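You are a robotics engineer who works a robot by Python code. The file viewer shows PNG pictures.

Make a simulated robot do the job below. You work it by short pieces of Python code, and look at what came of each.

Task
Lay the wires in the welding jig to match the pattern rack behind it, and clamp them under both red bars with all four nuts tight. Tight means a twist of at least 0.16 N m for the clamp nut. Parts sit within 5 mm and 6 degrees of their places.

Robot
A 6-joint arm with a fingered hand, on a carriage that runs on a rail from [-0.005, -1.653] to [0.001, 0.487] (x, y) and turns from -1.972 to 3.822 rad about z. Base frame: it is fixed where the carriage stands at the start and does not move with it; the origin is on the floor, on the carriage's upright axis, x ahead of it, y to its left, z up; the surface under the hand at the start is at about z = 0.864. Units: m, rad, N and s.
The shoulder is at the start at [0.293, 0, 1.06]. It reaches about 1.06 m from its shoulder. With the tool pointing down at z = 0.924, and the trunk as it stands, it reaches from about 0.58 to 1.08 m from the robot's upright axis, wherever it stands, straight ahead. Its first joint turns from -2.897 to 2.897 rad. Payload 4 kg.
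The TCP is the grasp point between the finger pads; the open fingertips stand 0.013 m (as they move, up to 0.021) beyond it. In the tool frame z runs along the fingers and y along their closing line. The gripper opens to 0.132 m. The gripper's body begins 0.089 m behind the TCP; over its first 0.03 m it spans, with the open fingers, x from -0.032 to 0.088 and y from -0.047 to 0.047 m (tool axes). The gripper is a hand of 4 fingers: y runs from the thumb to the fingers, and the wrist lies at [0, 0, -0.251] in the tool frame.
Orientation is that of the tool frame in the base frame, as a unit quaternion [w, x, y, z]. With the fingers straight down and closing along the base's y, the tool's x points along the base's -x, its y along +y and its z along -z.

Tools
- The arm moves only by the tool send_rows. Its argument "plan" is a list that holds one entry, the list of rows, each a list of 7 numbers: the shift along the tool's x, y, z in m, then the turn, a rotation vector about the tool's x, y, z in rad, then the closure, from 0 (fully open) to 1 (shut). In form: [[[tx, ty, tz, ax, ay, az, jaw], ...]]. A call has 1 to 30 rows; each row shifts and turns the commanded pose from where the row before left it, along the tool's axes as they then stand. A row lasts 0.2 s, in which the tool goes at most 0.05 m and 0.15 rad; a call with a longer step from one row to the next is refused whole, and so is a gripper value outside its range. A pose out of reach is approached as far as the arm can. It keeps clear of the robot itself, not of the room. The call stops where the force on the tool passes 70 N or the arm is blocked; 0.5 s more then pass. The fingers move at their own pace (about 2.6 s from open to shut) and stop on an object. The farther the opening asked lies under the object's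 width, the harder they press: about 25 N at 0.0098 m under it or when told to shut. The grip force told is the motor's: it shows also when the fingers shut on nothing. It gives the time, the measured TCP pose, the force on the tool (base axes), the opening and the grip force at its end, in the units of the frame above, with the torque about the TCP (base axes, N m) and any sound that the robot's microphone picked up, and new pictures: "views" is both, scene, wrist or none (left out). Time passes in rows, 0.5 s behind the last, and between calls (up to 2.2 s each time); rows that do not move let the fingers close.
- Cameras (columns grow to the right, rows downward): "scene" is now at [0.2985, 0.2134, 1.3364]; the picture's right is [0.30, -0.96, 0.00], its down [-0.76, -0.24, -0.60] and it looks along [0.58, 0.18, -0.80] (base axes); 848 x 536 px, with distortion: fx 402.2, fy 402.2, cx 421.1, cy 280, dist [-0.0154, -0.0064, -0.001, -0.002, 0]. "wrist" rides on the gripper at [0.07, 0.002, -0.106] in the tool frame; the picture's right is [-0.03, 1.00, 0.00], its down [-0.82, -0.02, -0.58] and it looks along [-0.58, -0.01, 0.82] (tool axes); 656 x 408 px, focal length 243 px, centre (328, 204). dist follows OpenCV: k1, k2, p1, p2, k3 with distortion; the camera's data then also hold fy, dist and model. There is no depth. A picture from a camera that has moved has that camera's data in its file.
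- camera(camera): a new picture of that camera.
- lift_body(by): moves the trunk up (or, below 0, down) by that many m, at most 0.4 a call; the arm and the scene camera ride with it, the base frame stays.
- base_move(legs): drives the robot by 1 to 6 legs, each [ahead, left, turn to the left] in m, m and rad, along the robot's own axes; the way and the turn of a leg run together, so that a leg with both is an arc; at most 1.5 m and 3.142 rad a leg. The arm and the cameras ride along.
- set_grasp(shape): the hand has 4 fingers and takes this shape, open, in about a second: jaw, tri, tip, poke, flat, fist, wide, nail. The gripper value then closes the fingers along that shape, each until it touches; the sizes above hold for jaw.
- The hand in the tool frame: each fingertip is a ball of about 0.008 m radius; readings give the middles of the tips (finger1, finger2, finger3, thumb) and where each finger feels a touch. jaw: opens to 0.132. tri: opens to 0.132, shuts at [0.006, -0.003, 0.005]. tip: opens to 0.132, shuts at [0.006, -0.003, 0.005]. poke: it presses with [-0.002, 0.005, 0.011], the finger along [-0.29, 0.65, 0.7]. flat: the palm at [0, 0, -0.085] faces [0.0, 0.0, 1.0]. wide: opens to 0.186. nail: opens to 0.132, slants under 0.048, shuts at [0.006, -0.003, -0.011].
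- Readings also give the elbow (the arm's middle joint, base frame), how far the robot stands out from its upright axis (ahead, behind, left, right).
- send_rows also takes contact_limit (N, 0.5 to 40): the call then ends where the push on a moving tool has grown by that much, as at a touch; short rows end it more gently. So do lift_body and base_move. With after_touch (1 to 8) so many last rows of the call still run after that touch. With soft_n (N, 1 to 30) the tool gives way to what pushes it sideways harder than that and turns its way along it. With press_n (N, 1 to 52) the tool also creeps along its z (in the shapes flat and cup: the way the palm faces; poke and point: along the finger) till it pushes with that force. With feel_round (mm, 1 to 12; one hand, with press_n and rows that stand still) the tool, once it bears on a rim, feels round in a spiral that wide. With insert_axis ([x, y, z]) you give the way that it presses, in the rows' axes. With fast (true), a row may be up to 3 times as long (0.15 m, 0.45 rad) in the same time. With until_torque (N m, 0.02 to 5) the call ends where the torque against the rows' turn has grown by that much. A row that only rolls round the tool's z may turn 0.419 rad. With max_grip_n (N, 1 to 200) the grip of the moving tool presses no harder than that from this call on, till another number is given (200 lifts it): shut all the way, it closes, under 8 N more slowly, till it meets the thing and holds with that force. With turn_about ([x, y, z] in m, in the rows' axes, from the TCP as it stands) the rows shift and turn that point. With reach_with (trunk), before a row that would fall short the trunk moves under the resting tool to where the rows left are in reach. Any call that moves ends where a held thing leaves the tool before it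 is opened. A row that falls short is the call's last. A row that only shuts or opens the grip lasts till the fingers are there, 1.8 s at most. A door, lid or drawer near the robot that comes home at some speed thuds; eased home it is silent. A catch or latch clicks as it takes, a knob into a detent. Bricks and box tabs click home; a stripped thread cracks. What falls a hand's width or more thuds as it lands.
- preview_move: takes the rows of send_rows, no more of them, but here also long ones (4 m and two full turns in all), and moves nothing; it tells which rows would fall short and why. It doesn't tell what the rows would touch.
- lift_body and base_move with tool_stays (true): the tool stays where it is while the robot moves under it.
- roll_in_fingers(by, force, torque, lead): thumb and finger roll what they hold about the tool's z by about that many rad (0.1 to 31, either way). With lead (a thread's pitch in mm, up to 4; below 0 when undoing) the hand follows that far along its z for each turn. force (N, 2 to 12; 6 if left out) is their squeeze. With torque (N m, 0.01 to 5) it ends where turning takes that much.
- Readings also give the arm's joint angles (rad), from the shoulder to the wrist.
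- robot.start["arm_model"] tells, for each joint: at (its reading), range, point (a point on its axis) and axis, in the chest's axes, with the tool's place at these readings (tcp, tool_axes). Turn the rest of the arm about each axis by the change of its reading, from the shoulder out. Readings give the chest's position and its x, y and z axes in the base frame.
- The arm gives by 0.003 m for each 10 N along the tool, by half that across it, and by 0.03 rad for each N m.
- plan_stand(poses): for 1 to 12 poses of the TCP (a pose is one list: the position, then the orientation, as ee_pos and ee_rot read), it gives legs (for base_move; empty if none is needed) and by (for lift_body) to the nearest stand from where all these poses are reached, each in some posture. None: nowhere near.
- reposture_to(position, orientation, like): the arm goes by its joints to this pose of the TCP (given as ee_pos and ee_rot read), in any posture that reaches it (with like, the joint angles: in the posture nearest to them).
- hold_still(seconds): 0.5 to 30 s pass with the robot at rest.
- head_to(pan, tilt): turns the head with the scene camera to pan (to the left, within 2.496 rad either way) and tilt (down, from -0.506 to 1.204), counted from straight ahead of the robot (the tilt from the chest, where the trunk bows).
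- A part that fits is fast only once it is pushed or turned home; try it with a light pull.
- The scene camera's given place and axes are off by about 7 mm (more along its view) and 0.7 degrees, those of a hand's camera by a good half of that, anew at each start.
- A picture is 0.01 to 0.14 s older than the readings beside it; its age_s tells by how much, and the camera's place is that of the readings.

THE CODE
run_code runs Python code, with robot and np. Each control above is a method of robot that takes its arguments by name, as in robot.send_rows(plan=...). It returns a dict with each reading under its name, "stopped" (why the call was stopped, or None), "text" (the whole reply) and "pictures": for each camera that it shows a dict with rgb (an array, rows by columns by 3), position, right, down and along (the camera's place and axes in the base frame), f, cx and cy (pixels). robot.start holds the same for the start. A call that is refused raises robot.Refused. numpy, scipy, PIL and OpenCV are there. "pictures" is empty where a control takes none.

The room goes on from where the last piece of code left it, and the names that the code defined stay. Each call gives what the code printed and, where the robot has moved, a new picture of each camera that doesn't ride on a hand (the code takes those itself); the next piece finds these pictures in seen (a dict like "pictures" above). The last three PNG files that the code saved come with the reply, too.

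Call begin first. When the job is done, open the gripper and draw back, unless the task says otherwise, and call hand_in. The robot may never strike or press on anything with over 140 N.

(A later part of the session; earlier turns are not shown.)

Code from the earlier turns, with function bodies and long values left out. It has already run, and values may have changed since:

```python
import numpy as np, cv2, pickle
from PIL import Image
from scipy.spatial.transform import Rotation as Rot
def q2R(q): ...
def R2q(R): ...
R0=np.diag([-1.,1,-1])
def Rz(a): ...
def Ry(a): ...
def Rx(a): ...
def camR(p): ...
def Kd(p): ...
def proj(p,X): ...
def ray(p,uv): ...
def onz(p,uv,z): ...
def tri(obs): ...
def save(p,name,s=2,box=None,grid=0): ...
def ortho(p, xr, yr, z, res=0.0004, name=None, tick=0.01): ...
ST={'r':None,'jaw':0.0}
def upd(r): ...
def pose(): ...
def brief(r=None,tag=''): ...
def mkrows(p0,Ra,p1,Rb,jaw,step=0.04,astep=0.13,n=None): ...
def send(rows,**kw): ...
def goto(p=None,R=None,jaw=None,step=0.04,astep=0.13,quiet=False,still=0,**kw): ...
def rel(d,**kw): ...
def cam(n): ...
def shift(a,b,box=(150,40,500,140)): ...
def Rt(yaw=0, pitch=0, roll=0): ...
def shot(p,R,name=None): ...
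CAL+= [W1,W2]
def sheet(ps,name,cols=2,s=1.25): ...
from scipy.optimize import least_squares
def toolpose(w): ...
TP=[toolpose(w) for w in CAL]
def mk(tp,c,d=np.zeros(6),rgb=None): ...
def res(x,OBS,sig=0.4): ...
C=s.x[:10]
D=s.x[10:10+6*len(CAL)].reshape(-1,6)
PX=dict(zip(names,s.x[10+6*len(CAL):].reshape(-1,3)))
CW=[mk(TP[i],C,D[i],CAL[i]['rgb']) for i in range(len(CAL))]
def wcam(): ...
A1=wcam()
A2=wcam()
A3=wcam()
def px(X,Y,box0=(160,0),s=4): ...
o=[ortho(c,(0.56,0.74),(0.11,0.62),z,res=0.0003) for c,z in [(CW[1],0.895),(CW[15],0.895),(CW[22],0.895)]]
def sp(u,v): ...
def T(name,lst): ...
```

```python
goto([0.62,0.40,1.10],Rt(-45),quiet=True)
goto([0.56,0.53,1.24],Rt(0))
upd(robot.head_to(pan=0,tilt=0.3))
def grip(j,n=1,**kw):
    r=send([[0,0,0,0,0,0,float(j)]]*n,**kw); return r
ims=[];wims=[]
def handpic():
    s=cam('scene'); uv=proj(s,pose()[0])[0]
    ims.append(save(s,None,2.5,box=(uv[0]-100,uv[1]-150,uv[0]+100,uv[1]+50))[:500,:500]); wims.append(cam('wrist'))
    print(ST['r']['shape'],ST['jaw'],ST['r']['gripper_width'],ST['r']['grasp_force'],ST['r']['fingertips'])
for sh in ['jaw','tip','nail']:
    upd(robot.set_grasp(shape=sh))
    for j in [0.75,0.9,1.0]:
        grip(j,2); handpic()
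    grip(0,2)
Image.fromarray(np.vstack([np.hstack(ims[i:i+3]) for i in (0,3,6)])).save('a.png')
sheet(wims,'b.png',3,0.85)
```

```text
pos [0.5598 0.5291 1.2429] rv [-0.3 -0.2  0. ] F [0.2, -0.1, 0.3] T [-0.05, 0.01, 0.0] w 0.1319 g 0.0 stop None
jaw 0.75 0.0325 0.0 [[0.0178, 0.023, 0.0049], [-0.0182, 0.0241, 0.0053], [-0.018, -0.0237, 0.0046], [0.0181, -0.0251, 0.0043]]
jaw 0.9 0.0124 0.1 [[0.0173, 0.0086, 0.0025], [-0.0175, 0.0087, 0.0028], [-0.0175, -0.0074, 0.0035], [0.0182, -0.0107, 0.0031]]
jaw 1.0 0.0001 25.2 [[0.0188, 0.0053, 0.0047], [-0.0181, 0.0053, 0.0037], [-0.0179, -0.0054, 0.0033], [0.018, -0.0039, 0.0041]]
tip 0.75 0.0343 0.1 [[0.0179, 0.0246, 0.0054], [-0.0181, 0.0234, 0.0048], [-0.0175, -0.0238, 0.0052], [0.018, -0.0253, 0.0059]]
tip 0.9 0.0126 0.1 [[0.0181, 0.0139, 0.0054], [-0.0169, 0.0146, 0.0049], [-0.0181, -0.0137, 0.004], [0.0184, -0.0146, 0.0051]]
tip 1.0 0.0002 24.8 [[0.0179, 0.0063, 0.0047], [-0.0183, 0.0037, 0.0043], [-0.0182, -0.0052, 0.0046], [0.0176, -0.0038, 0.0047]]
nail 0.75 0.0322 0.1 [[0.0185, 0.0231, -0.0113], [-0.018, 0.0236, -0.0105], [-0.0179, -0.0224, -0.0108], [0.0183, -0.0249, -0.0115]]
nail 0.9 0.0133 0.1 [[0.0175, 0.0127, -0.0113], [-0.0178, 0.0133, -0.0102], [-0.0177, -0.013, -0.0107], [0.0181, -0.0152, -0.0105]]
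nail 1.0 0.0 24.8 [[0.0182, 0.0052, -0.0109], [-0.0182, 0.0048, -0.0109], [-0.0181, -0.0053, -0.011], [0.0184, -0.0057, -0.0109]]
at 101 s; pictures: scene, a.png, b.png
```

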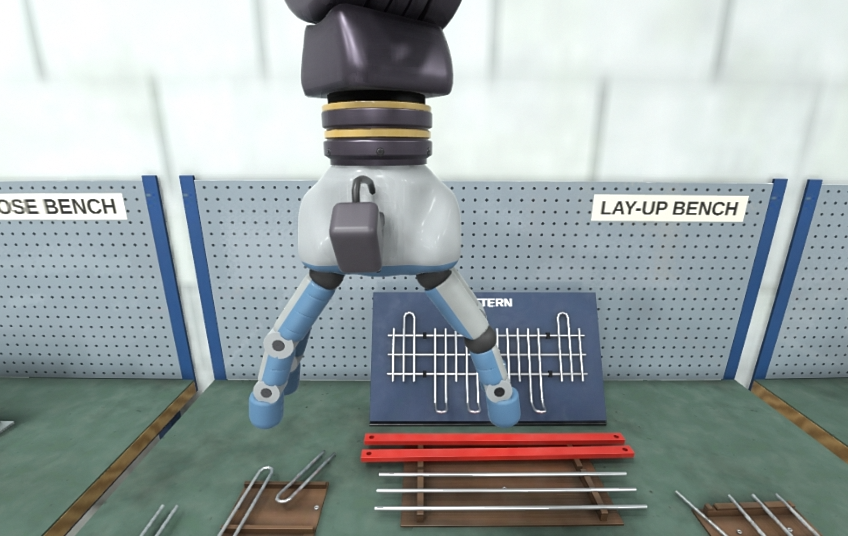

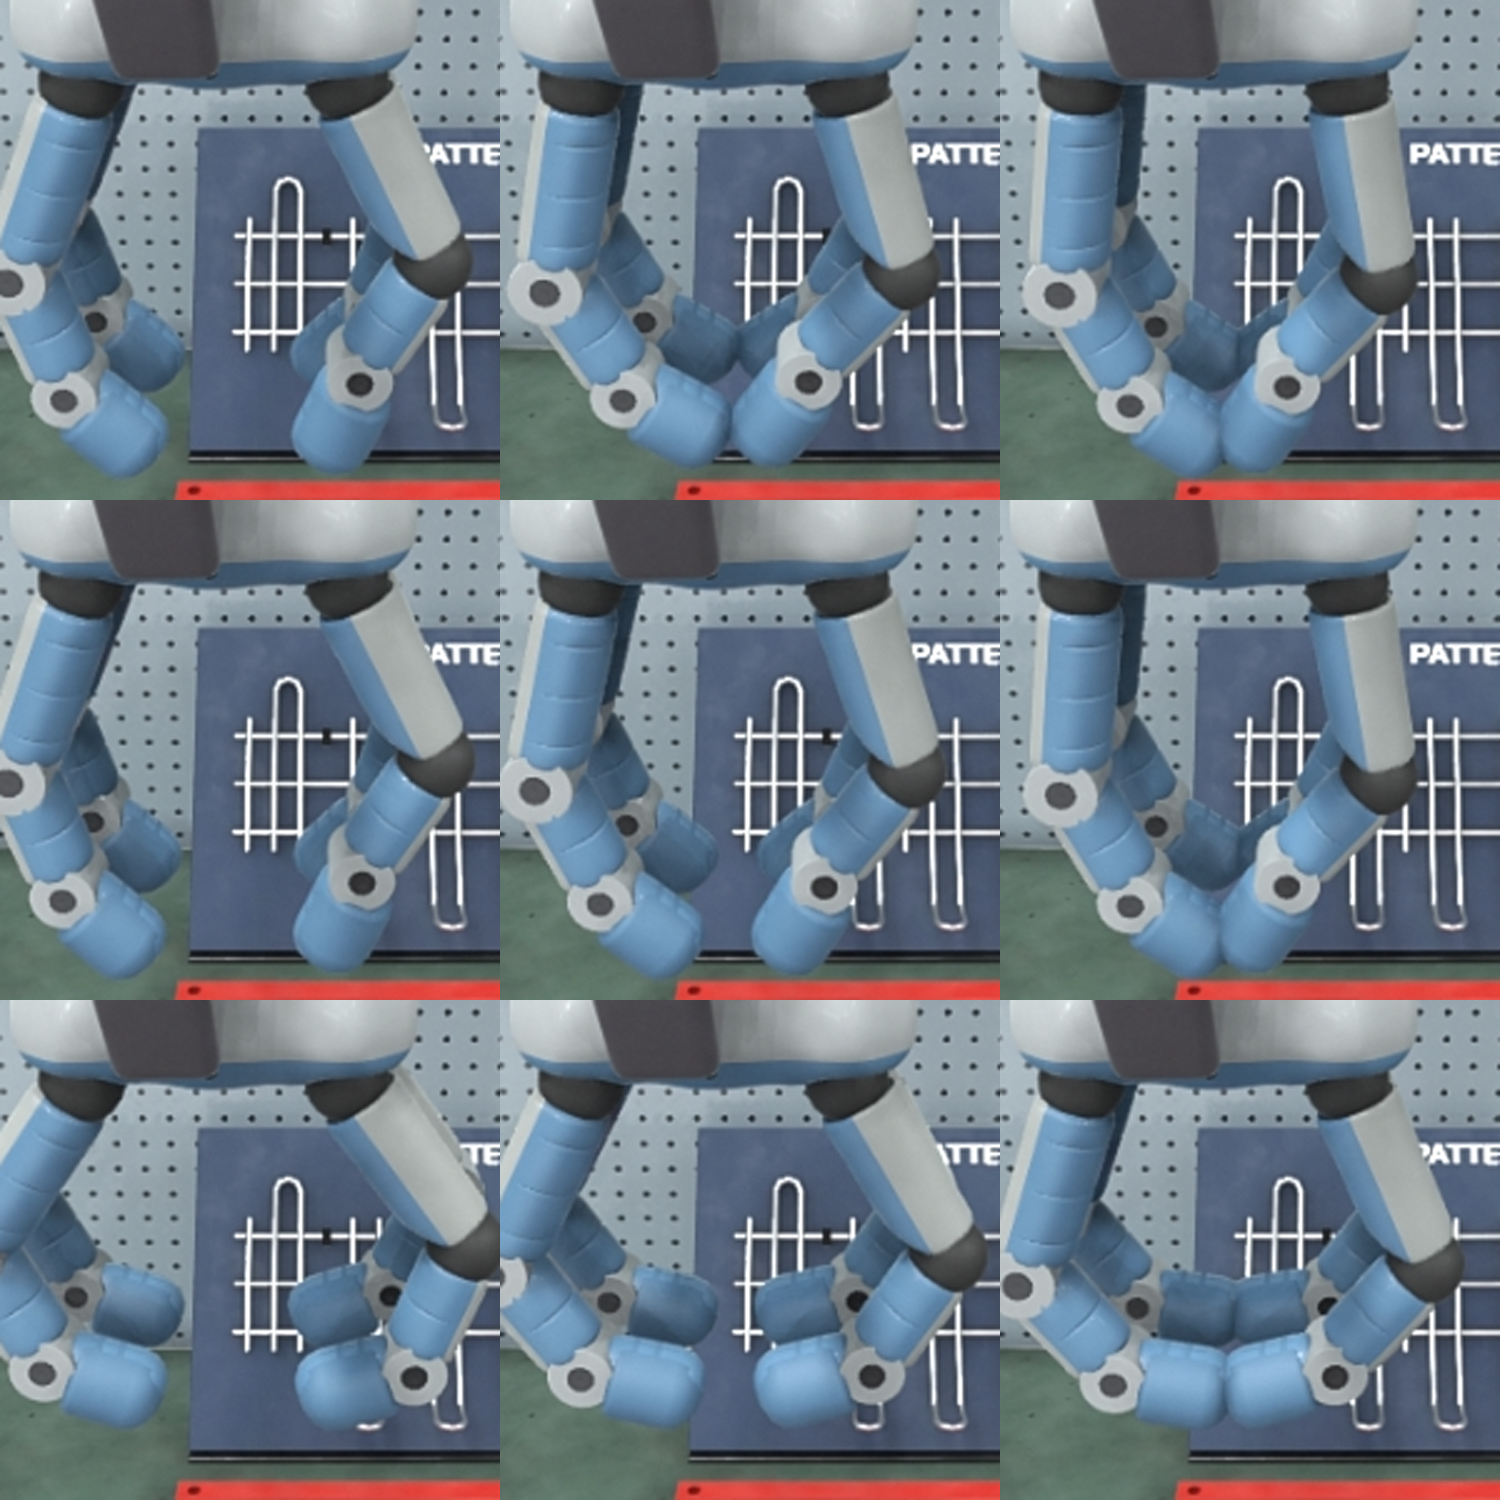

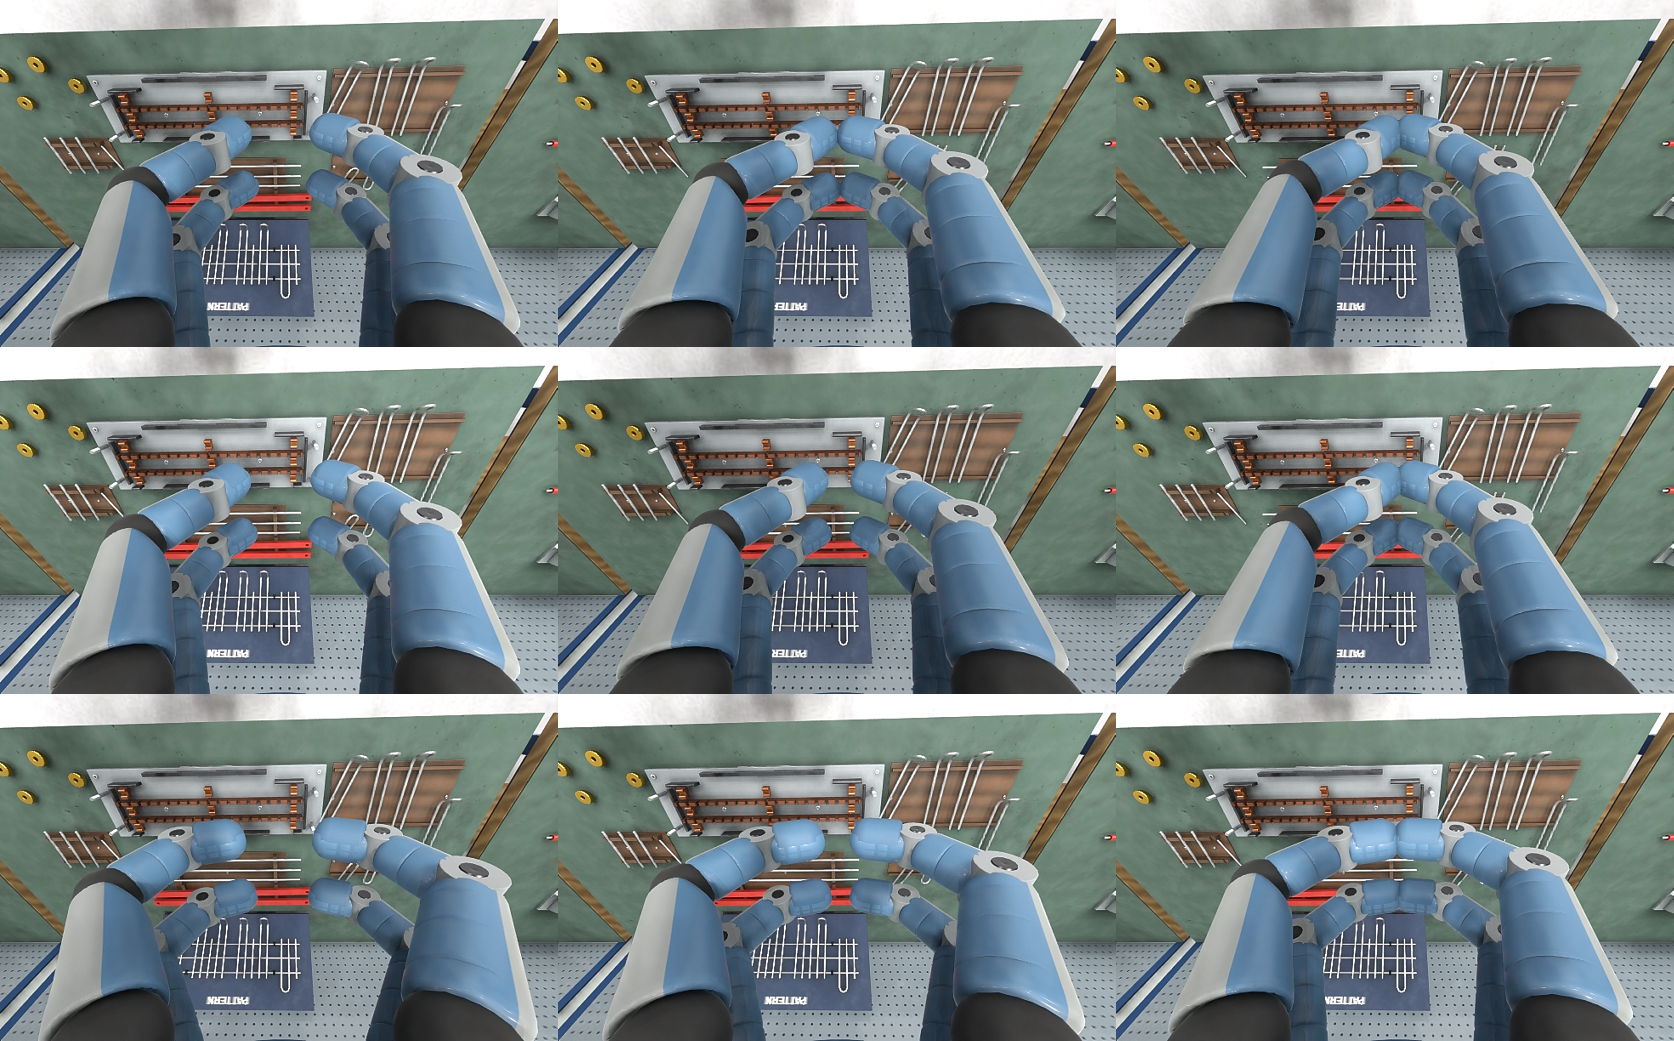

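```python
def tips():
    f=np.array(ST['r']['fingertips']); return 'gapA %.1f gapB %.1f midA %.1f midB %.1f z %s'%((f[0,1]-f[3,1])*1e3-16,(f[1,1]-f[2,1])*1e3-16,(f[0,1]+f[3,1])*500,(f[1,1]+f[2,1])*500,np.round(f[:,2]*1e3,1))
for sh in ['jaw','tip']:
    upd(robot.set_grasp(shape=sh))
    for j in [0.75,0.8,0.85,0.88,0.91,0.94,0.97,1.0,0.94,0.9,0.86,0.8,0.9,0.9]:
        grip(j,2); print(sh,j,ST['r']['gripper_width'],ST['r']['grasp_force'],tips())
    grip(0,2)
print(ST['r']['text'])
```

```text
jaw 0.75 0.0334 0.1 gapA 33.8 gapB 32.9 midA -0.5 midB -0.0 z [5.1 4.6 5.5 5. ]
jaw 0.8 0.0255 0.1 gapA 23.8 gapB 25.9 midA -0.5 midB -0.5 z [4.9 5.7 4.7 5. ]
jaw 0.85 0.0208 0.0 gapA 20.8 gapB 20.3 midA -0.2 midB -0.6 z [4.6 4.9 5.1 5. ]
jaw 0.88 0.0156 0.2 gapA 16.7 gapB 15.6 midA 0.1 midB -0.6 z [6.5 5.2 4.8 4.9]
jaw 0.91 0.0108 0.0 gapA 10.3 gapB 9.0 midA -0.3 midB -0.4 z [5.1 4.7 4.6 4.8]
jaw 0.94 0.0074 0.2 gapA 6.2 gapB 5.7 midA -0.6 midB -0.1 z [4.9 5.4 5.1 5.2]
jaw 0.97 0.0047 0.0 gapA 3.1 gapB 2.4 midA -0.7 midB -1.4 z [4.5 4.4 5.7 4.9]
jaw 1.0 0.0 25.4 gapA -6.1 gapB -6.3 midA 0.5 midB -0.3 z [5.6 4.4 4.  3.7]
jaw 0.94 0.0073 0.0 gapA 6.8 gapB 8.3 midA 0.6 midB 0.4 z [4.6 5.2 5.9 5.8]
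jaw 0.9 0.012 0.0 gapA 12.3 gapB 14.6 midA -0.1 midB -0.1 z [5.  5.5 4.3 6.4]
jaw 0.86 0.0178 0.0 gapA 17.9 gapB 17.9 midA -0.3 midB -0.2 z [4.5 4.9 5.5 5.8]
jaw 0.8 0.0252 0.0 gapA 26.3 gapB 25.6 midA 0.1 midB -0.1 z [4.9 4.7 5.3 6.4]
jaw 0.9 0.0145 0.1 gapA 13.6 gapB 11.8 midA -0.9 midB -0.2 z [3.8 4.5 4.9 5.5]
jaw 0.9 0.0144 0.0 gapA 13.6 gapB 13.2 midA -0.9 midB 0.5 z [3.8 4.9 4.9 5.5]
tip 0.75 0.0328 0.1 gapA 31.9 gapB 32.1 midA 0.3 midB 0.0 z [4.1 5.2 4.5 5. ]
tip 0.8 0.026 0.0 gapA 26.8 gapB 26.0 midA 0.3 midB -0.3 z [5.2 4.7 5.3 6.1]
tip 0.85 0.0202 0.0 gapA 17.5 gapB 18.9 midA -0.0 midB 0.8 z [4.4 5.2 5.  5.1]
tip 0.88 0.0146 0.1 gapA 15.8 gapB 16.7 midA 0.2 midB -0.4 z [5.1 5.6 4.7 5.7]
tip 0.91 0.0115 0.1 gapA 9.9 gapB 11.6 midA 0.3 midB 0.2 z [4.7 4.8 4.3 5.6]
tip 0.94 0.008 0.0 gapA 5.1 gapB 3.4 midA -1.1 midB 0.0 z [4.  3.3 4.4 5.2]
tip 0.97 0.0039 0.0 gapA 2.9 gapB 2.9 midA -0.3 midB 0.9 z [5.7 5.1 5.1 5.9]
tip 1.0 0.0 25.2 gapA -6.1 gapB -6.8 midA 1.6 midB 0.2 z [5.  3.9 5.3 4.3]
tip 0.94 0.0063 0.1 gapA 5.9 gapB 6.8 midA -0.4 midB 0.3 z [6.3 4.6 4.7 4.7]
tip 0.9 0.0122 0.1 gapA 11.2 gapB 13.9 midA -0.5 midB 0.6 z [4.8 4.7 4.4 4.3]
tip 0.86 0.0179 0.0 gapA 17.8 gapB 17.6 midA 0.2 midB 0.0 z [5.6 4.7 5.  4.7]
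tip 0.8 0.0252 0.1 gapA 25.6 gapB 26.5 midA 0.2 midB -0.7 z [5.7 5.1 6.3 4.6]
tip 0.9 0.0116 0.1 gapA 10.0 gapB 11.0 midA -0.9 midB -0.2 z [5.  4.7 4.3 5.5]
tip 0.9 0.0126 0.0 gapA 12.1 gapB 12.1 midA 0.2 midB 0.3 z [5.1 5.3 4.8 5.5]
t: 136.3
ee_pos: [0.5599, 0.529, 1.2429]
ee_rot: [0.002, 0.0, 1.0, -0.003]
contact_force: [-0.2, 0.1, -0.2]
mean force: [0.21, 0.07, 0.02]
wrist_torque: [-0.01, 0.01, 0.0]
gripper_width: 0.1314
grasp_force: 0.2
shape: tip
fingertips: [[0.0175, 0.0743, 0.0049], [-0.0181, 0.0733, 0.0052], [-0.0186, -0.0746, 0.0053], [0.0184, -0.0738, 0.0045]]
joint angles: [-0.67, -0.187, 0.0, 1.834, -0.007, 1.494, -0.899]
elbow: [0.2609, 0.2951, 1.4845]
joints allow a turn about the tool's z of: [3.84, -2.094]
trunk travel left (down, up): [-0.375, 0.253]
robot x, y, heading: [0.0037, 0.3193, -0.002]
stands out: [0.613, 0.3, 0.398, 2.203]
chest position: [0.2943, 0.3214, 1.0606]
chest axes: [[1.0, 0.0012, 0.0], [-0.0012, 1.0, 0.0], [0.0, 0.0, 1.0]]
head pan, tilt: [0.002, 0.302]
at 136 s; pictures: scene
```

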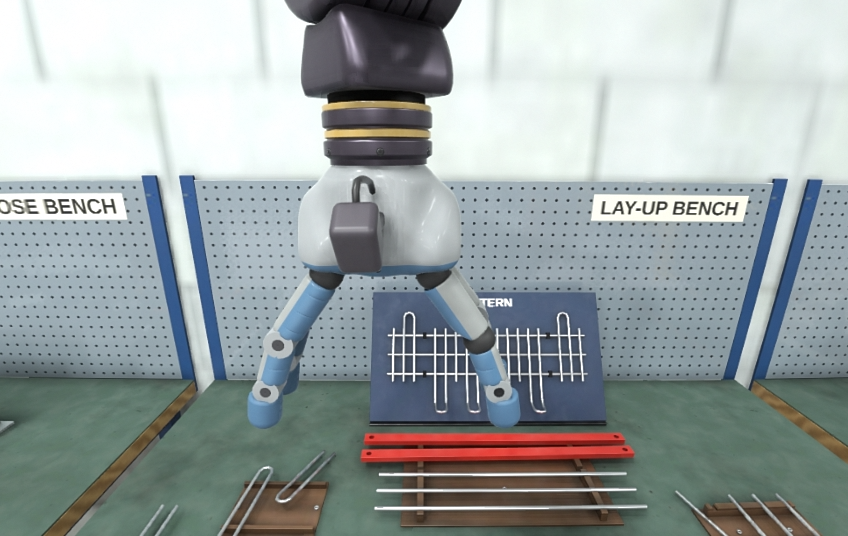

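```python
upd(robot.set_grasp(shape='jaw')); ST['jaw']=0
upd(robot.head_to(pan=-0.45,tilt=0.95))
goto([0.62,0.37,1.08],Rt(0),quiet=True)
goto([0.65,0.01,0.97],Rt(0),jaw=0.85)
goto([0.65,0.01,0.888],Rt(0),still=2)
Z1=wcam()
r=goto([0.65,0.01,0.868],Rt(0),step=0.001,contact_limit=2.5)
print(r['text'])
r=grip(0.85,3); brief(); print(r.get('mean force'),tips())
Z2=wcam(); save(Z2,'a.png',2)
rel([0,0,0.002],still=2); print(ST['r'].get('mean force'))
rel([0,0,0.06])
```

```text
pos [0.6493 0.0099 0.9706] rv [ 0.  -0.1 -0.1] F [-0.9, 0.3, 0.4] T [0.05, -0.02, 0.01] w 0.02 g 1.6 stop None
 pos [0.6497 0.0098 0.887 ] rv [-0.1  0.  -0.1] F [-0.1, -0.4, 0.2] T [0.04, -0.03, 0.02] w 0.0188 g 0.1 stop None
 pos [0.6482 0.0084 0.8747] rv [-0.1  0.  -0.1] F [-0.1, 0.1, 0.3] T [0.0, -0.02, -0.02] w 0.0194 g 0.0 stop stopped in row 17: the force on the tool changed by as much as was asked; the commanded pose now lies on the row's line, as far along as the tool got
t: 147.8
ee_pos: [0.6482, 0.0084, 0.8747]
ee_rot: [0.0, 0.001, 1.0, -0.001]
contact_force: [-0.1, 0.1, 0.3]
wrist_torque: [0.0, -0.02, -0.02]
gripper_width: 0.0194
grasp_force: 0.0
shape: jaw
fingertips: [[0.0181, 0.0177, 0.0053], [-0.0175, 0.018, 0.0053], [-0.0181, -0.0181, 0.0059], [0.0177, -0.0183, 0.0053]]
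touch: [[0.0191, 0.0176, 0.0148], -, -, -]
joint angles: [0.719, 0.478, 0.0, 2.079, -0.002, 0.583, -2.288]
elbow: [0.4664, 0.1676, 1.4188]
joints allow a turn about the tool's z of: [5.236, -0.698]
trunk travel left (down, up): [-0.375, 0.253]
robot x, y, heading: [0.0037, 0.3193, -0.002]
stands out: [0.712, 0.3, 0.398, 2.203]
chest position: [0.2943, 0.3214, 1.0606]
chest axes: [[1.0, 0.0012, 0.0], [-0.0012, 1.0, 0.0], [0.0, 0.0, 1.0]]
head pan, tilt: [-0.449, 0.949]
stopped in row 17: the force on the tool changed by as much as was asked; the commanded pose now lies on the row's line, as far along as the tool got
 pos [0.6482 0.0084 0.8746] rv [-0.1  0.  -0.1] F [1.0, -0.5, -0.4] T [-0.02, 0.01, 0.0] w 0.0194 g 0.1 stop None
[0.16, 0.25, 0.21] gapA 20.0 gapB 20.1 midA -0.3 midB -0.1 z [5.3 5.3 5.9 5.3]
 pos [0.6504 0.0105 0.8763] rv [-0.1  0.  -0.1] F [1.1, -0.9, 0.9] T [-0.01, 0.01, -0.01] w 0.0194 g 0.0 stop None
[-0.27, 0.2, -0.49]
 pos [0.6507 0.0113 0.9363] rv [-0.1  0.  -0.1] F [0.6, -0.6, -0.7] T [0.02, -0.02, 0.0] w 0.0194 g 0.1 stop None
at 151 s; pictures: scene, a.png
```

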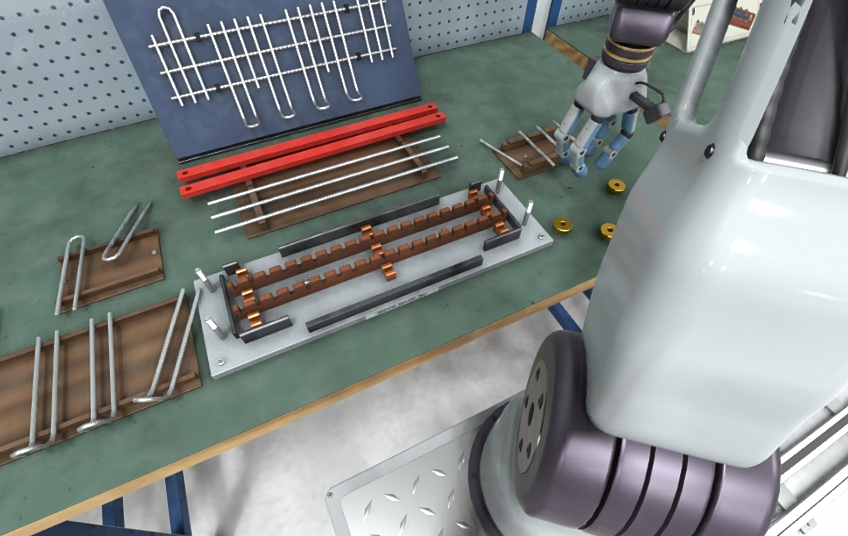

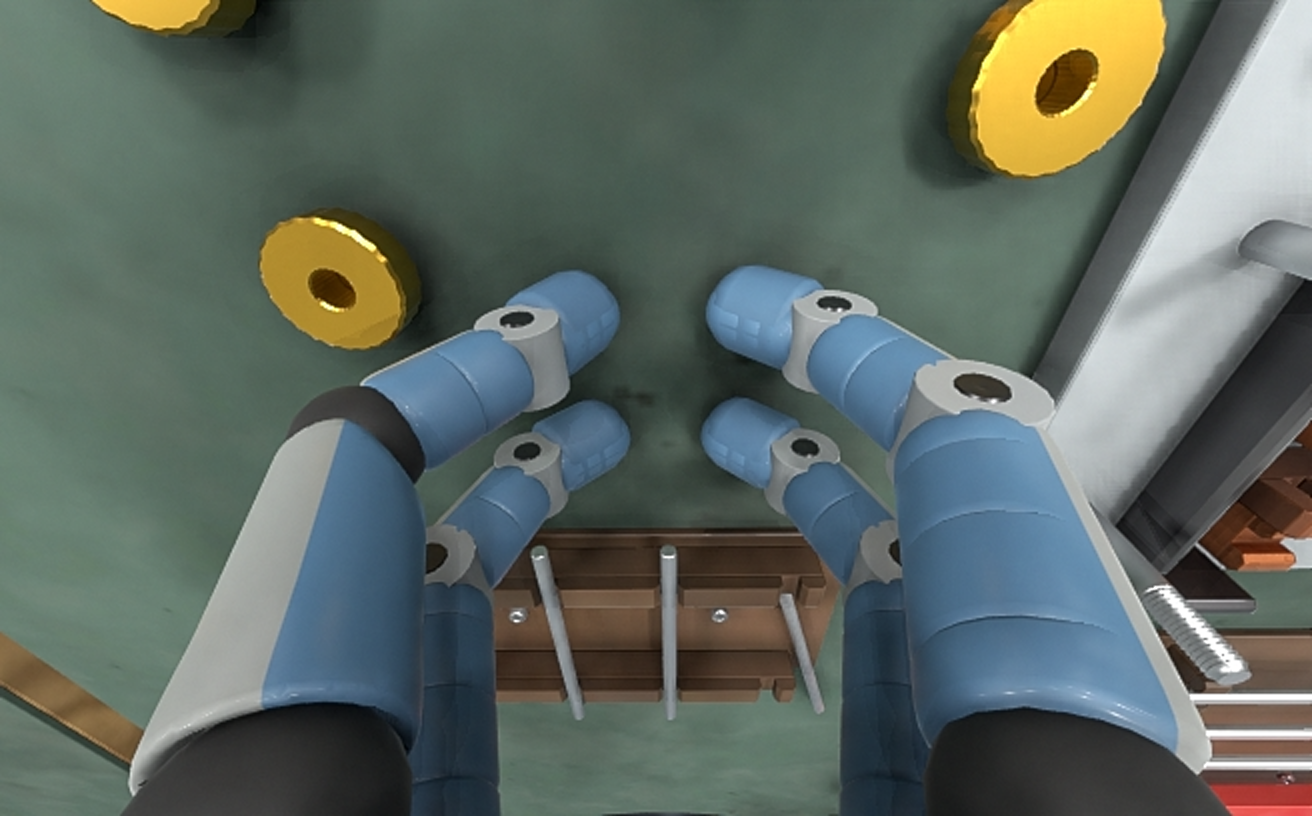

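```python
print(tri([(Z2,(319.5,198.7)),(CW[8],sp(362,693)),(CW[12],sp(435,792)),(CW[7],sp(1165,20))]))
upd(robot.head_to(pan=-0.2,tilt=0.95))
goto([0.65,0.01,0.99],Rt(0),quiet=True)
goto([0.68,0.365,0.98],Rt(0),still=1)
ref=cam('wrist'); cum=np.zeros(3); p00=pose()[0]
def test(ds):
    global cum
    for d in ds:
        d=np.array(d,float)*1e-3; cum+=d
        r=send([list(R0.T@d)+[0,0,0,0.85]]); w=cam('wrist')
        print(d*1e3,'err',np.round((pose()[0]-p00-cum)*1e3,1),'cam',np.round((w['position']-ref['position']-cum)*1e3,1),'rv',np.round(np.degrees(Rot.from_matrix(pose()[1]@R0.T).as_rotvec()),2),shift(ref,w,(150,20,500,120)))
test([[0,0,-2]]*3+[[0,0,2]]*3+[[0,.5,0]]*4+[[0,-.5,0]]*4+[[.5,0,0]]*4+[[-.5,0,0]]*4+[[0,0,0]]*2)
```

```text
(array([ 0.6751, -0.0092,  0.8265]), [[-13.1, -8.1], [-4.2, 2.1], [6.1, 3.5], [20.5, -9.5]])
 pos [0.6819 0.3645 0.9798] rv [-0.1 -0.2 -0.1] F [0.2, -0.5, 0.2] T [-0.04, 0.01, -0.01] w 0.019 g 0.1 stop None
[ 0.  0. -2.] err [0.8 0.5 0.4] cam [1.3 0.4 0.4] rv [ 0.46 -0.23  0.  ] [-1.26 -1.22 -0.08]
[ 0.  0. -2.] err [ 0.9 -0.4  2. ] cam [ 2.6 -1.2  0.5] rv [ 0.46 -0.23  0.  ] [-0.93 -1.3  -0.07]
[ 0.  0. -2.] err [-0.2  0.9  0.8] cam [ 1.8  2.4 -0.3] rv [ 0.34 -0.23  0.  ] [-2.14  0.01 -0.03]
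[0. 0. 2.] err [0.6 0.9 1.6] cam [1.2 0.8 1.1] rv [ 0.46 -0.23  0.  ] [-2.67 -0.03 -0.06]
[0. 0. 2.] err [1.  1.7 2. ] cam [2.3 0.4 1.4] rv [ 0.46 -0.23  0.  ] [-2.69 -1.76 -0.09]
[0. 0. 2.] err [1.5 0.7 1.2] cam [ 2.4  0.5 -0.7] rv [ 0.46 -0.23  0.  ] [-2.77 -1.81 -0.09]
[0.  0.5 0. ] err [1.  0.7 2.1] cam [ 1.9 -1.   0.9] rv [ 0.46 -0.23  0.  ] [-2.87 -2.1  -0.1 ]
[0.  0.5 0. ] err [1.  1.8 0.6] cam [2.4 0.7 0.7] rv [ 0.46 -0.23  0.  ] [-4.29 -2.35 -0.1 ]
[0.  0.5 0. ] err [1.  1.3 0.6] cam [2.4 0.2 0.7] rv [ 0.46 -0.23  0.  ] [-4.26 -2.36 -0.1 ]
[0.  0.5 0. ] err [1.1 0.9 2.7] cam [2.4 0.8 1.9] rv [ 0.46 -0.23  0.  ] [-5.73 -2.77 -0.12]
[ 0.  -0.5  0. ] err [1.  1.1 1.6] cam [ 0.8 -0.1  1.6] rv [ 0.46 -0.23  0.  ] [-4.77 -1.34 -0.09]
[ 0.  -0.5  0. ] err [1.1 1.6 1.5] cam [0.9 0.4 1.5] rv [ 0.46 -0.23  0.  ] [-4.62 -1.21 -0.1 ]
[ 0.  -0.5  0. ] err [1.  1.  1.5] cam [1.9 0.4 0.6] rv [ 0.46 -0.23  0.  ] [-4.25 -2.25 -0.1 ]
[ 0.  -0.5  0. ] err [1.  1.5 1.6] cam [1.9 0.9 0.7] rv [ 0.46 -0.23  0.  ] [-4.25 -2.32 -0.11]
[0.5 0.  0. ] err [0.5 1.5 1.7] cam [1.4 0.9 0.7] rv [ 0.46 -0.23  0.  ] [-4.25 -2.37 -0.11]
[0.5 0.  0. ] err [1.7 2.3 1.2] cam [2.6 1.7 1.3] rv [ 0.46 -0.23  0.  ] [-4.06 -3.61 -0.13]
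[0.5 0.  0. ] err [-0.5  1.1  1.6] cam [1.1 0.5 0.8] rv [ 0.46 -0.23  0.  ] [-2.76 -3.38 -0.14]
[0.5 0.  0. ] err [2.4 0.5 1.1] cam [ 2.1 -0.3  0.9] rv [ 0.46 -0.23  0.  ] [-2.4  -4.73 -0.13]
[-0.5  0.   0. ] err [0.6 0.5 1.5] cam [ 0.8 -0.2  1.4] rv [ 0.46 -0.23  0.  ] [-2.46 -3.43 -0.13]
[-0.5  0.   0. ] err [1.1 0.6 1.4] cam [ 1.4 -0.2  1.3] rv [ 0.46 -0.23  0.  ] [-2.58 -3.37 -0.14]
[-0.5  0.   0. ] err [1.6 0.6 1.4] cam [ 1.9 -0.2  1.3] rv [ 0.46 -0.23  0.  ] [-2.57 -3.35 -0.13]
[-0.5  0.   0. ] err [0.9 2.  1.5] cam [1.4 0.8 0.2] rv [ 0.46 -0.23  0.  ] [-2.77 -2.1  -0.1 ]
[0. 0. 0.] err [1.  2.  1.4] cam [1.4 0.8 0.1] rv [ 0.46 -0.23  0.  ] [-2.85 -2.08 -0.09]
[0. 0. 0.] err [1.  2.  1.4] cam [1.4 0.8 0.1] rv [ 0.46 -0.23  0.  ] [-2.85 -2.03 -0.1 ]
at 165 s; pictures: scene
```

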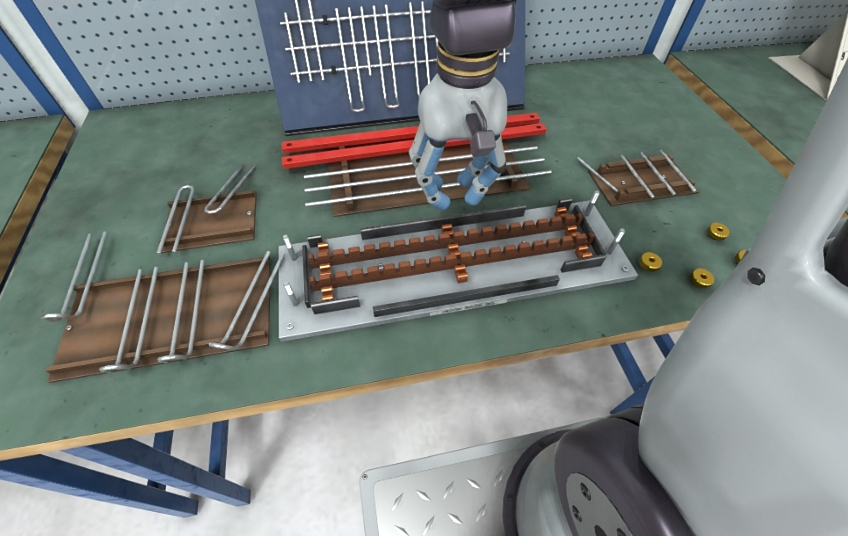

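```python
goto([0.68,0.17,0.97],Rt(0),jaw=0,still=3)
B1=wcam(); save(B1,'a.png',4,box=(170,0,510,220),grid=20)
goto([0.656,0.13,0.97],Rt(-90),still=1)
B2=wcam(); save(B2,'b.png',4,box=(160,0,500,220),grid=20)
goto([0.656,0.24,0.97],Rt(-90,-10),still=1)
B3=wcam(); save(B3,'c.png',5,box=(200,60,470,260),grid=20)
```

```text
pos [0.6795 0.1681 0.9686] rv [-0.1  0.1  0. ] F [-1.2, -0.7, -0.3] T [-0.01, 0.0, 0.01] w 0.1311 g 0.0 stop None
 pos [0.657  0.1321 0.9726] rv [  0.3   0.1 -90. ] F [-0.4, 0.9, -0.2] T [0.01, 0.01, 0.06] w 0.1313 g 0.1 stop None
 pos [0.6536 0.2387 0.969 ] rv [ -8.3  -8.1 -89.6] F [0.0, 0.2, 0.4] T [-0.03, 0.04, -0.03] w 0.1313 g 0.0 stop None
at 171 s; pictures: scene, a.png, b.png, c.png
```

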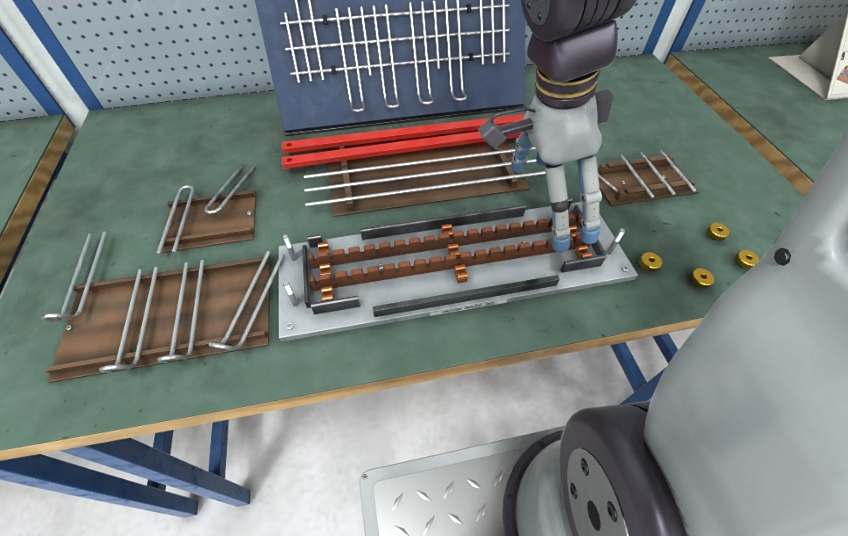

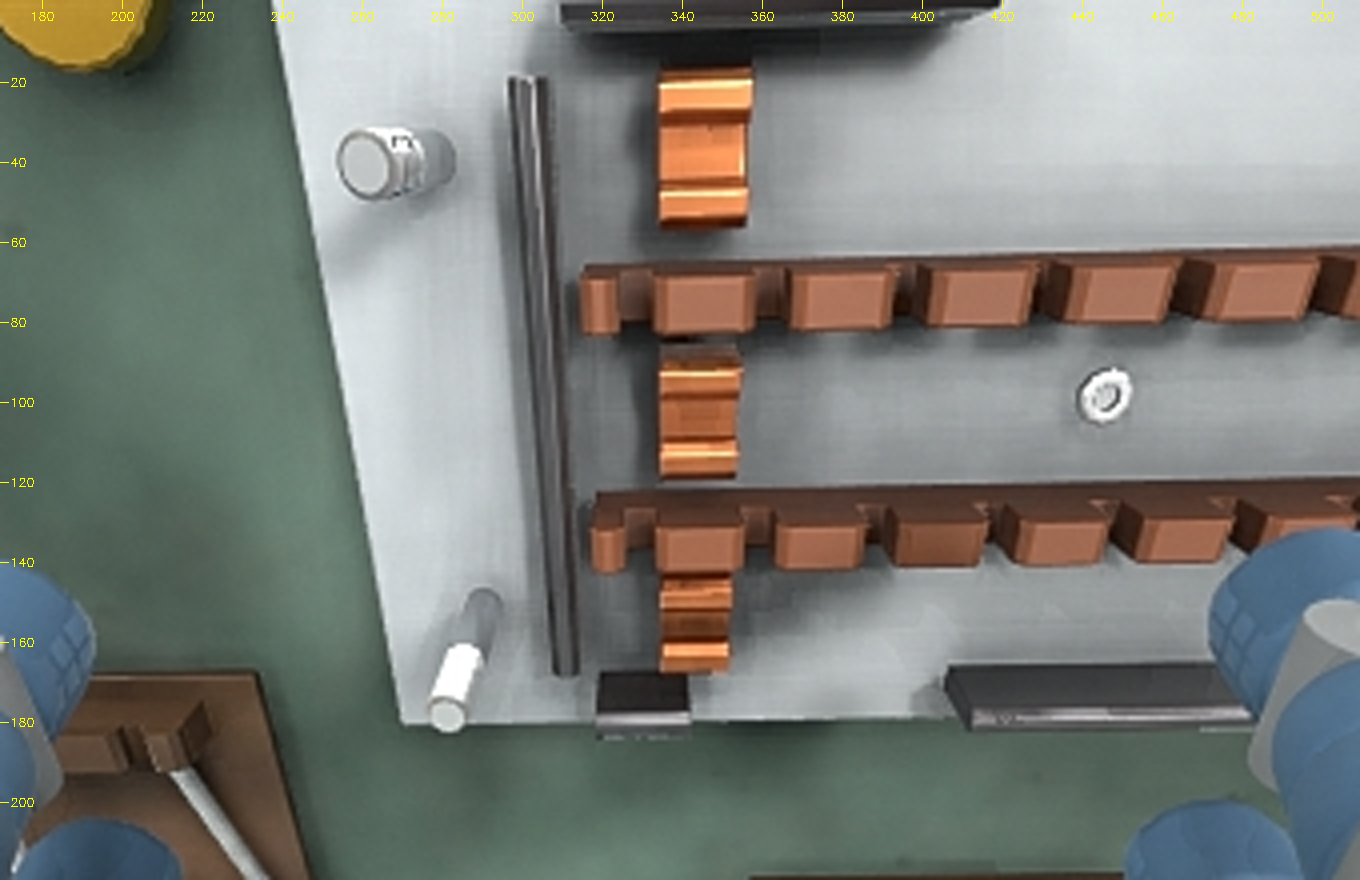

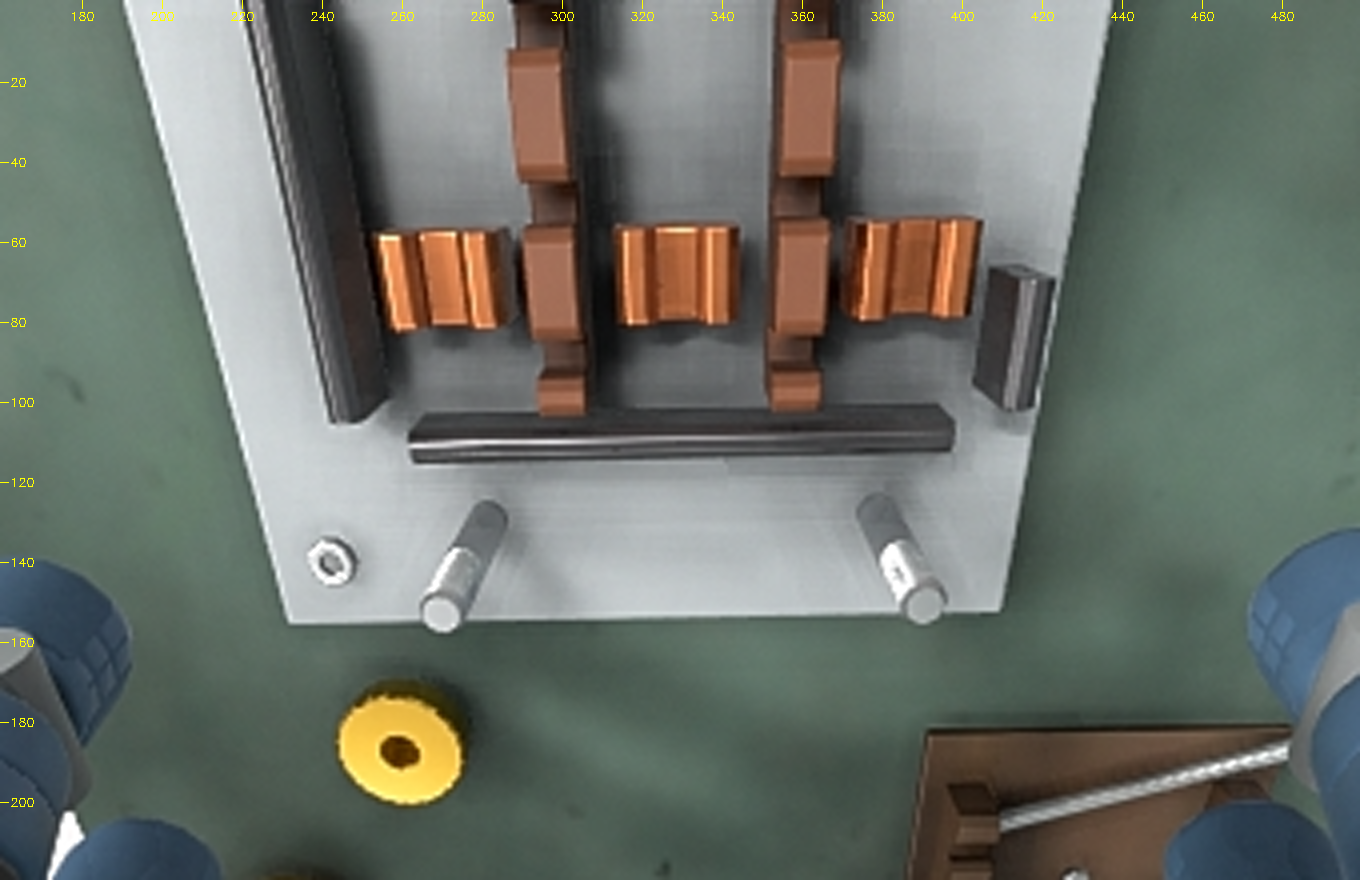

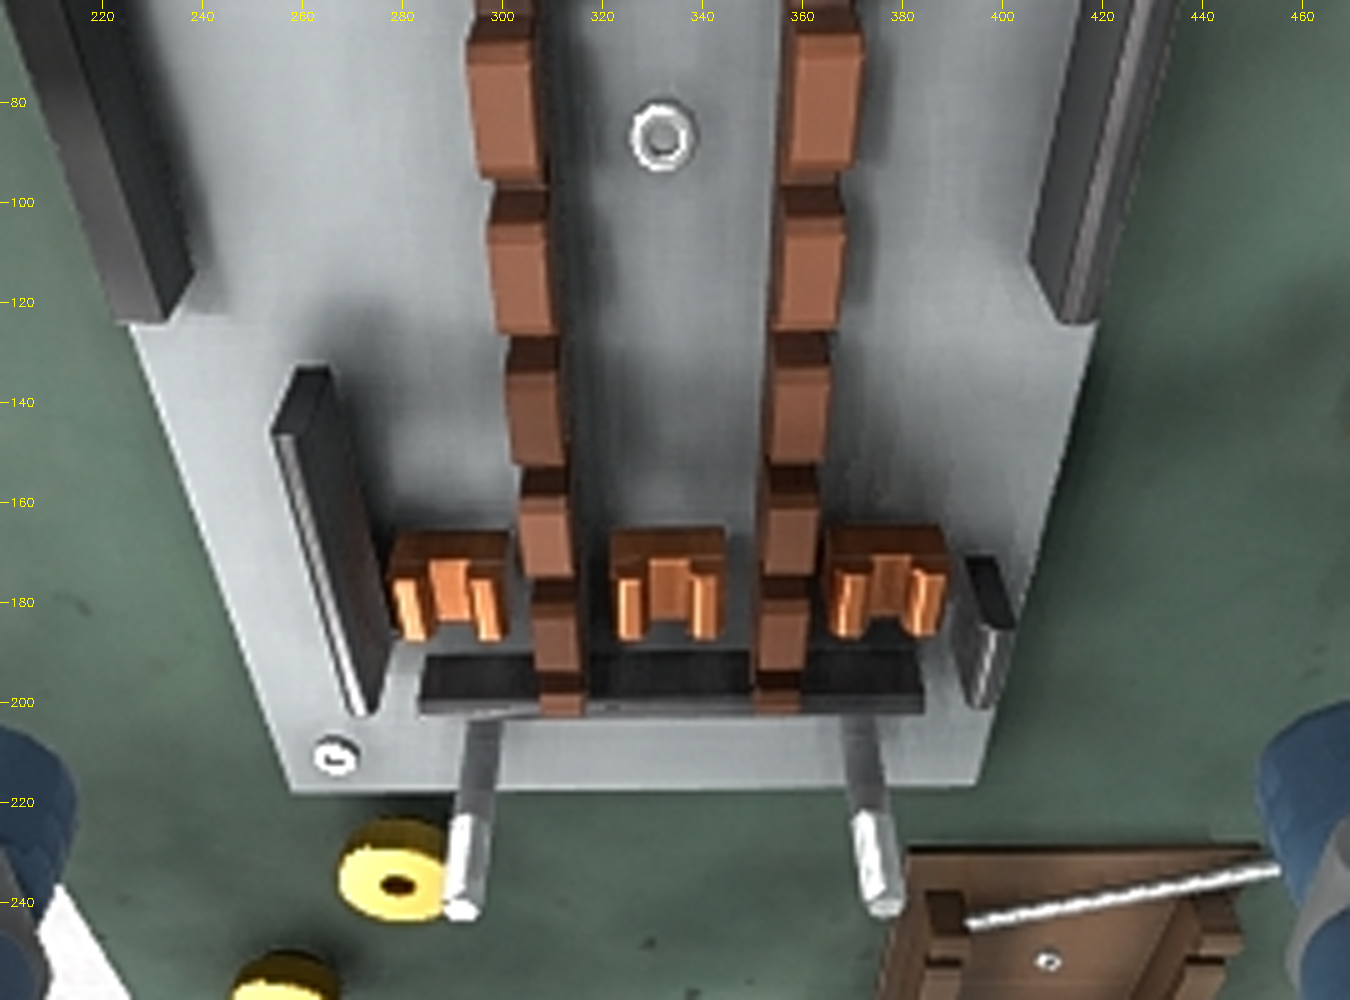

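```python
def adj(c,d):
    c2=dict(c); R=Rot.from_rotvec(d[3:]).as_matrix()
    c2['position']=c['position']+d[:3]
    for k in ('right','down','along'): c2[k]=R@c[k]
    return c2
def minibundle(cams,pts,fixed={},sp_=.0006,sr=.0015):
    ks=[k for k in pts if k not in fixed]
    X0=[tri([(cams[i],uv) for i,uv in pts[k].items()])[0] for k in ks]
    n=len(cams)
    def f(x):
        Dd=x[:6*n].reshape(-1,6); X=dict(zip(ks,x[6*n:].reshape(-1,3))); X.update(fixed)
        cs=[adj(c,d) for c,d in zip(cams,Dd)]
        r=[(proj(cs[i],X[k])[0]-uv)/.35 for k in pts for i,uv in pts[k].items()]
        return np.r_[np.ravel(r),(Dd/np.array([sp_]*3+[sr]*3)).ravel()]
    s=least_squares(f,np.r_[np.zeros(6*n),np.ravel(X0)],x_scale='jac',loss='soft_l1')
    Dd=s.x[:6*n].reshape(-1,6); X=dict(zip(ks,s.x[6*n:].reshape(-1,3))); X.update(fixed)
    cs=[adj(c,d) for c,d in zip(cams,Dd)]
    return X,cs,{k:np.round([np.abs(proj(cs[i],X[k])[0]-uv).max() for i,uv in pts[k].items()],1) for k in pts},Dd
b1=lambda X,Y:px(X,Y,(170,0),4); b2=lambda X,Y:px(X,Y,(160,0),4); b3=lambda X,Y:px(X,Y,(200,60),5)
pts={'JA':{0:b1(1105,395),2:b3(662,136)},'JC':{1:b2(331,562),2:b3(336,756)},
'studF top':{0:b1(364,164),1:b2(442,613),2:b3(461,911)},'studB top':{0:b1(448,716),1:b2(923,604),2:b3(885,906)},
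'studF thr':{1:b2(465,565),2:b3(470,822)},
'plate BR':{0:b1(402,723),1:b2(1001,610),2:b3(976,784)},'plate FR':{1:b2(288,623),2:b3(291,792)},
'endwall B base in':{1:b2(937,405),2:b3(909,650)},'endwall F base in':{1:b2(429,413),2:b3(432,656)},
'endwall B top':{0:b1(566,675),1:b2(954,437),2:b3(924,708)},'endwall F top':{0:b1(527,77),1:b2(409,447),2:b3(419,709)},
'backstub base in L':{0:b1(686,672),1:b2(989,267),2:b3(966,557)},'backstub top R':{0:b1(597,730),1:b2(1015,409),2:b3(983,707)},
'backwall base':{0:b1(947,664),2:b3(1030,258)},'backwall top':{0:b1(970,722),2:b3(1076,323)},
'frontwall top R':{1:b2(340,422),2:b3(360,714)},'frontwall base R':{0:b1(561,28),1:b2(387,398)},
'c1 tooth':{0:b1(704,304),1:b2(552,281),2:b3(556,643)},'c2 tooth':{0:b1(700,547),1:b2(802,275),2:b3(783,640)},
'c1 end':{0:b1(600,307),1:b2(562,396),2:b3(561,702)},'c2 end':{0:b1(608,549),1:b2(796,392),2:b3(777,700)},
'mid sad floor L':{0:b1(737,420),1:b2(676,226),2:b3(668,558)},
'mid sad horn L far':{0:b1(739,455),1:b2(720,228),2:b3(705,578)},
'mid sad horn R far':{0:b1(660,456),1:b2(717,322),2:b3(706,638)},
'mid sad horn R near':{0:b1(659,380),1:b2(636,324),2:b3(630,639)},
}
X,cs,e,Dd=minibundle([B1,B2,B3],pts,{'JA':PX['JA'],'JC':PX['JC']})
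JC0=np.array([0.6558,0.365,0])
for k in pts: print(k,np.round((X[k]-JC0)*1e3,1),e[k])
print(Dd*1e3)
print(tri([(Z2,(319.5,198.7)),(cs[1],b2(574,810)),(cs[2],b3(649,943))]))
```

```text
JA [  -0.4 -110.1  872.7] [0.1 0.2]
JC [ -74.7 -240.2  872.3] [0.2 0.2]
studF top [ -40.3 -231.9  920.5] [0.2 0.4 0.2]
studB top [  39.5 -231.9  920.5] [0.1 0.1 0.1]
studF thr [ -40.3 -231.6  899.1] [0.3 0.5]
plate BR [  69.7 -255.3  869.4] [0.3 0.2 0.2]
plate FR [ -88.4 -254.5  870.5] [0. 0.]
endwall B base in [  49.3 -211.6  871.7] [0.3 0.8]
endwall F base in [ -48.9 -210.7  872.5] [0.1 0.1]
endwall B top [  49.8 -214.3  885.6] [0.3 0.3 0.1]
endwall F top [ -50.3 -213.8  885. ] [0.1 0.4 0.2]
backstub base in L [  56.2 -188.5  871.1] [0.4 0.4 0.1]
backstub top R [  58.8 -208.1  892. ] [0.4 0.8 0.2]
backwall base [  56.5 -130.2  870.6] [0.5 0.3]
backwall top [  58.9 -130.3  891.6] [0.1 0.1]
frontwall top R [ -59.9 -207.7  892. ] [0.2 0.3]
frontwall base R [ -56.9 -208.7  870.8] [0.7 0.7]
c1 tooth [ -20.3 -186.8  895.5] [0.4 0.7 0.2]
c2 tooth [  19.6 -186.8  895.4] [0.5 0.5 0.3]
c1 end [ -20.2 -203.8  893.7] [0.3 0.3 0.5]
c2 end [  19.9 -204.1  893.4] [0.2 0.3 0.2]
mid sad floor L [  -0.1 -180.1  881.1] [1.1 0.3 0.3]
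mid sad horn L far [   6.2 -180.2  886.3] [1.  1.2 0.1]
mid sad horn R far [   6.4 -194.2  886.4] [1.4 0.2 0.2]
mid sad horn R near [  -7.5 -194.2  886.6] [0.1 0.1 0.1]
[[ 0.0512 -0.4585  0.7596 -0.1866  0.1518 -0.3422]
 [-1.8055  0.0511 -0.6288 -0.1091  0.0378  0.6766]
 [ 0.0998 -0.4199 -0.1137 -0.0787  0.0666  0.1168]]
(array([0.6427, 0.0218, 0.8539]), [[34.8, -32.6], [17.7, 18.2], [-4.0, 0.6]])
at 171 s; pictures: none, as the robot has not moved
```

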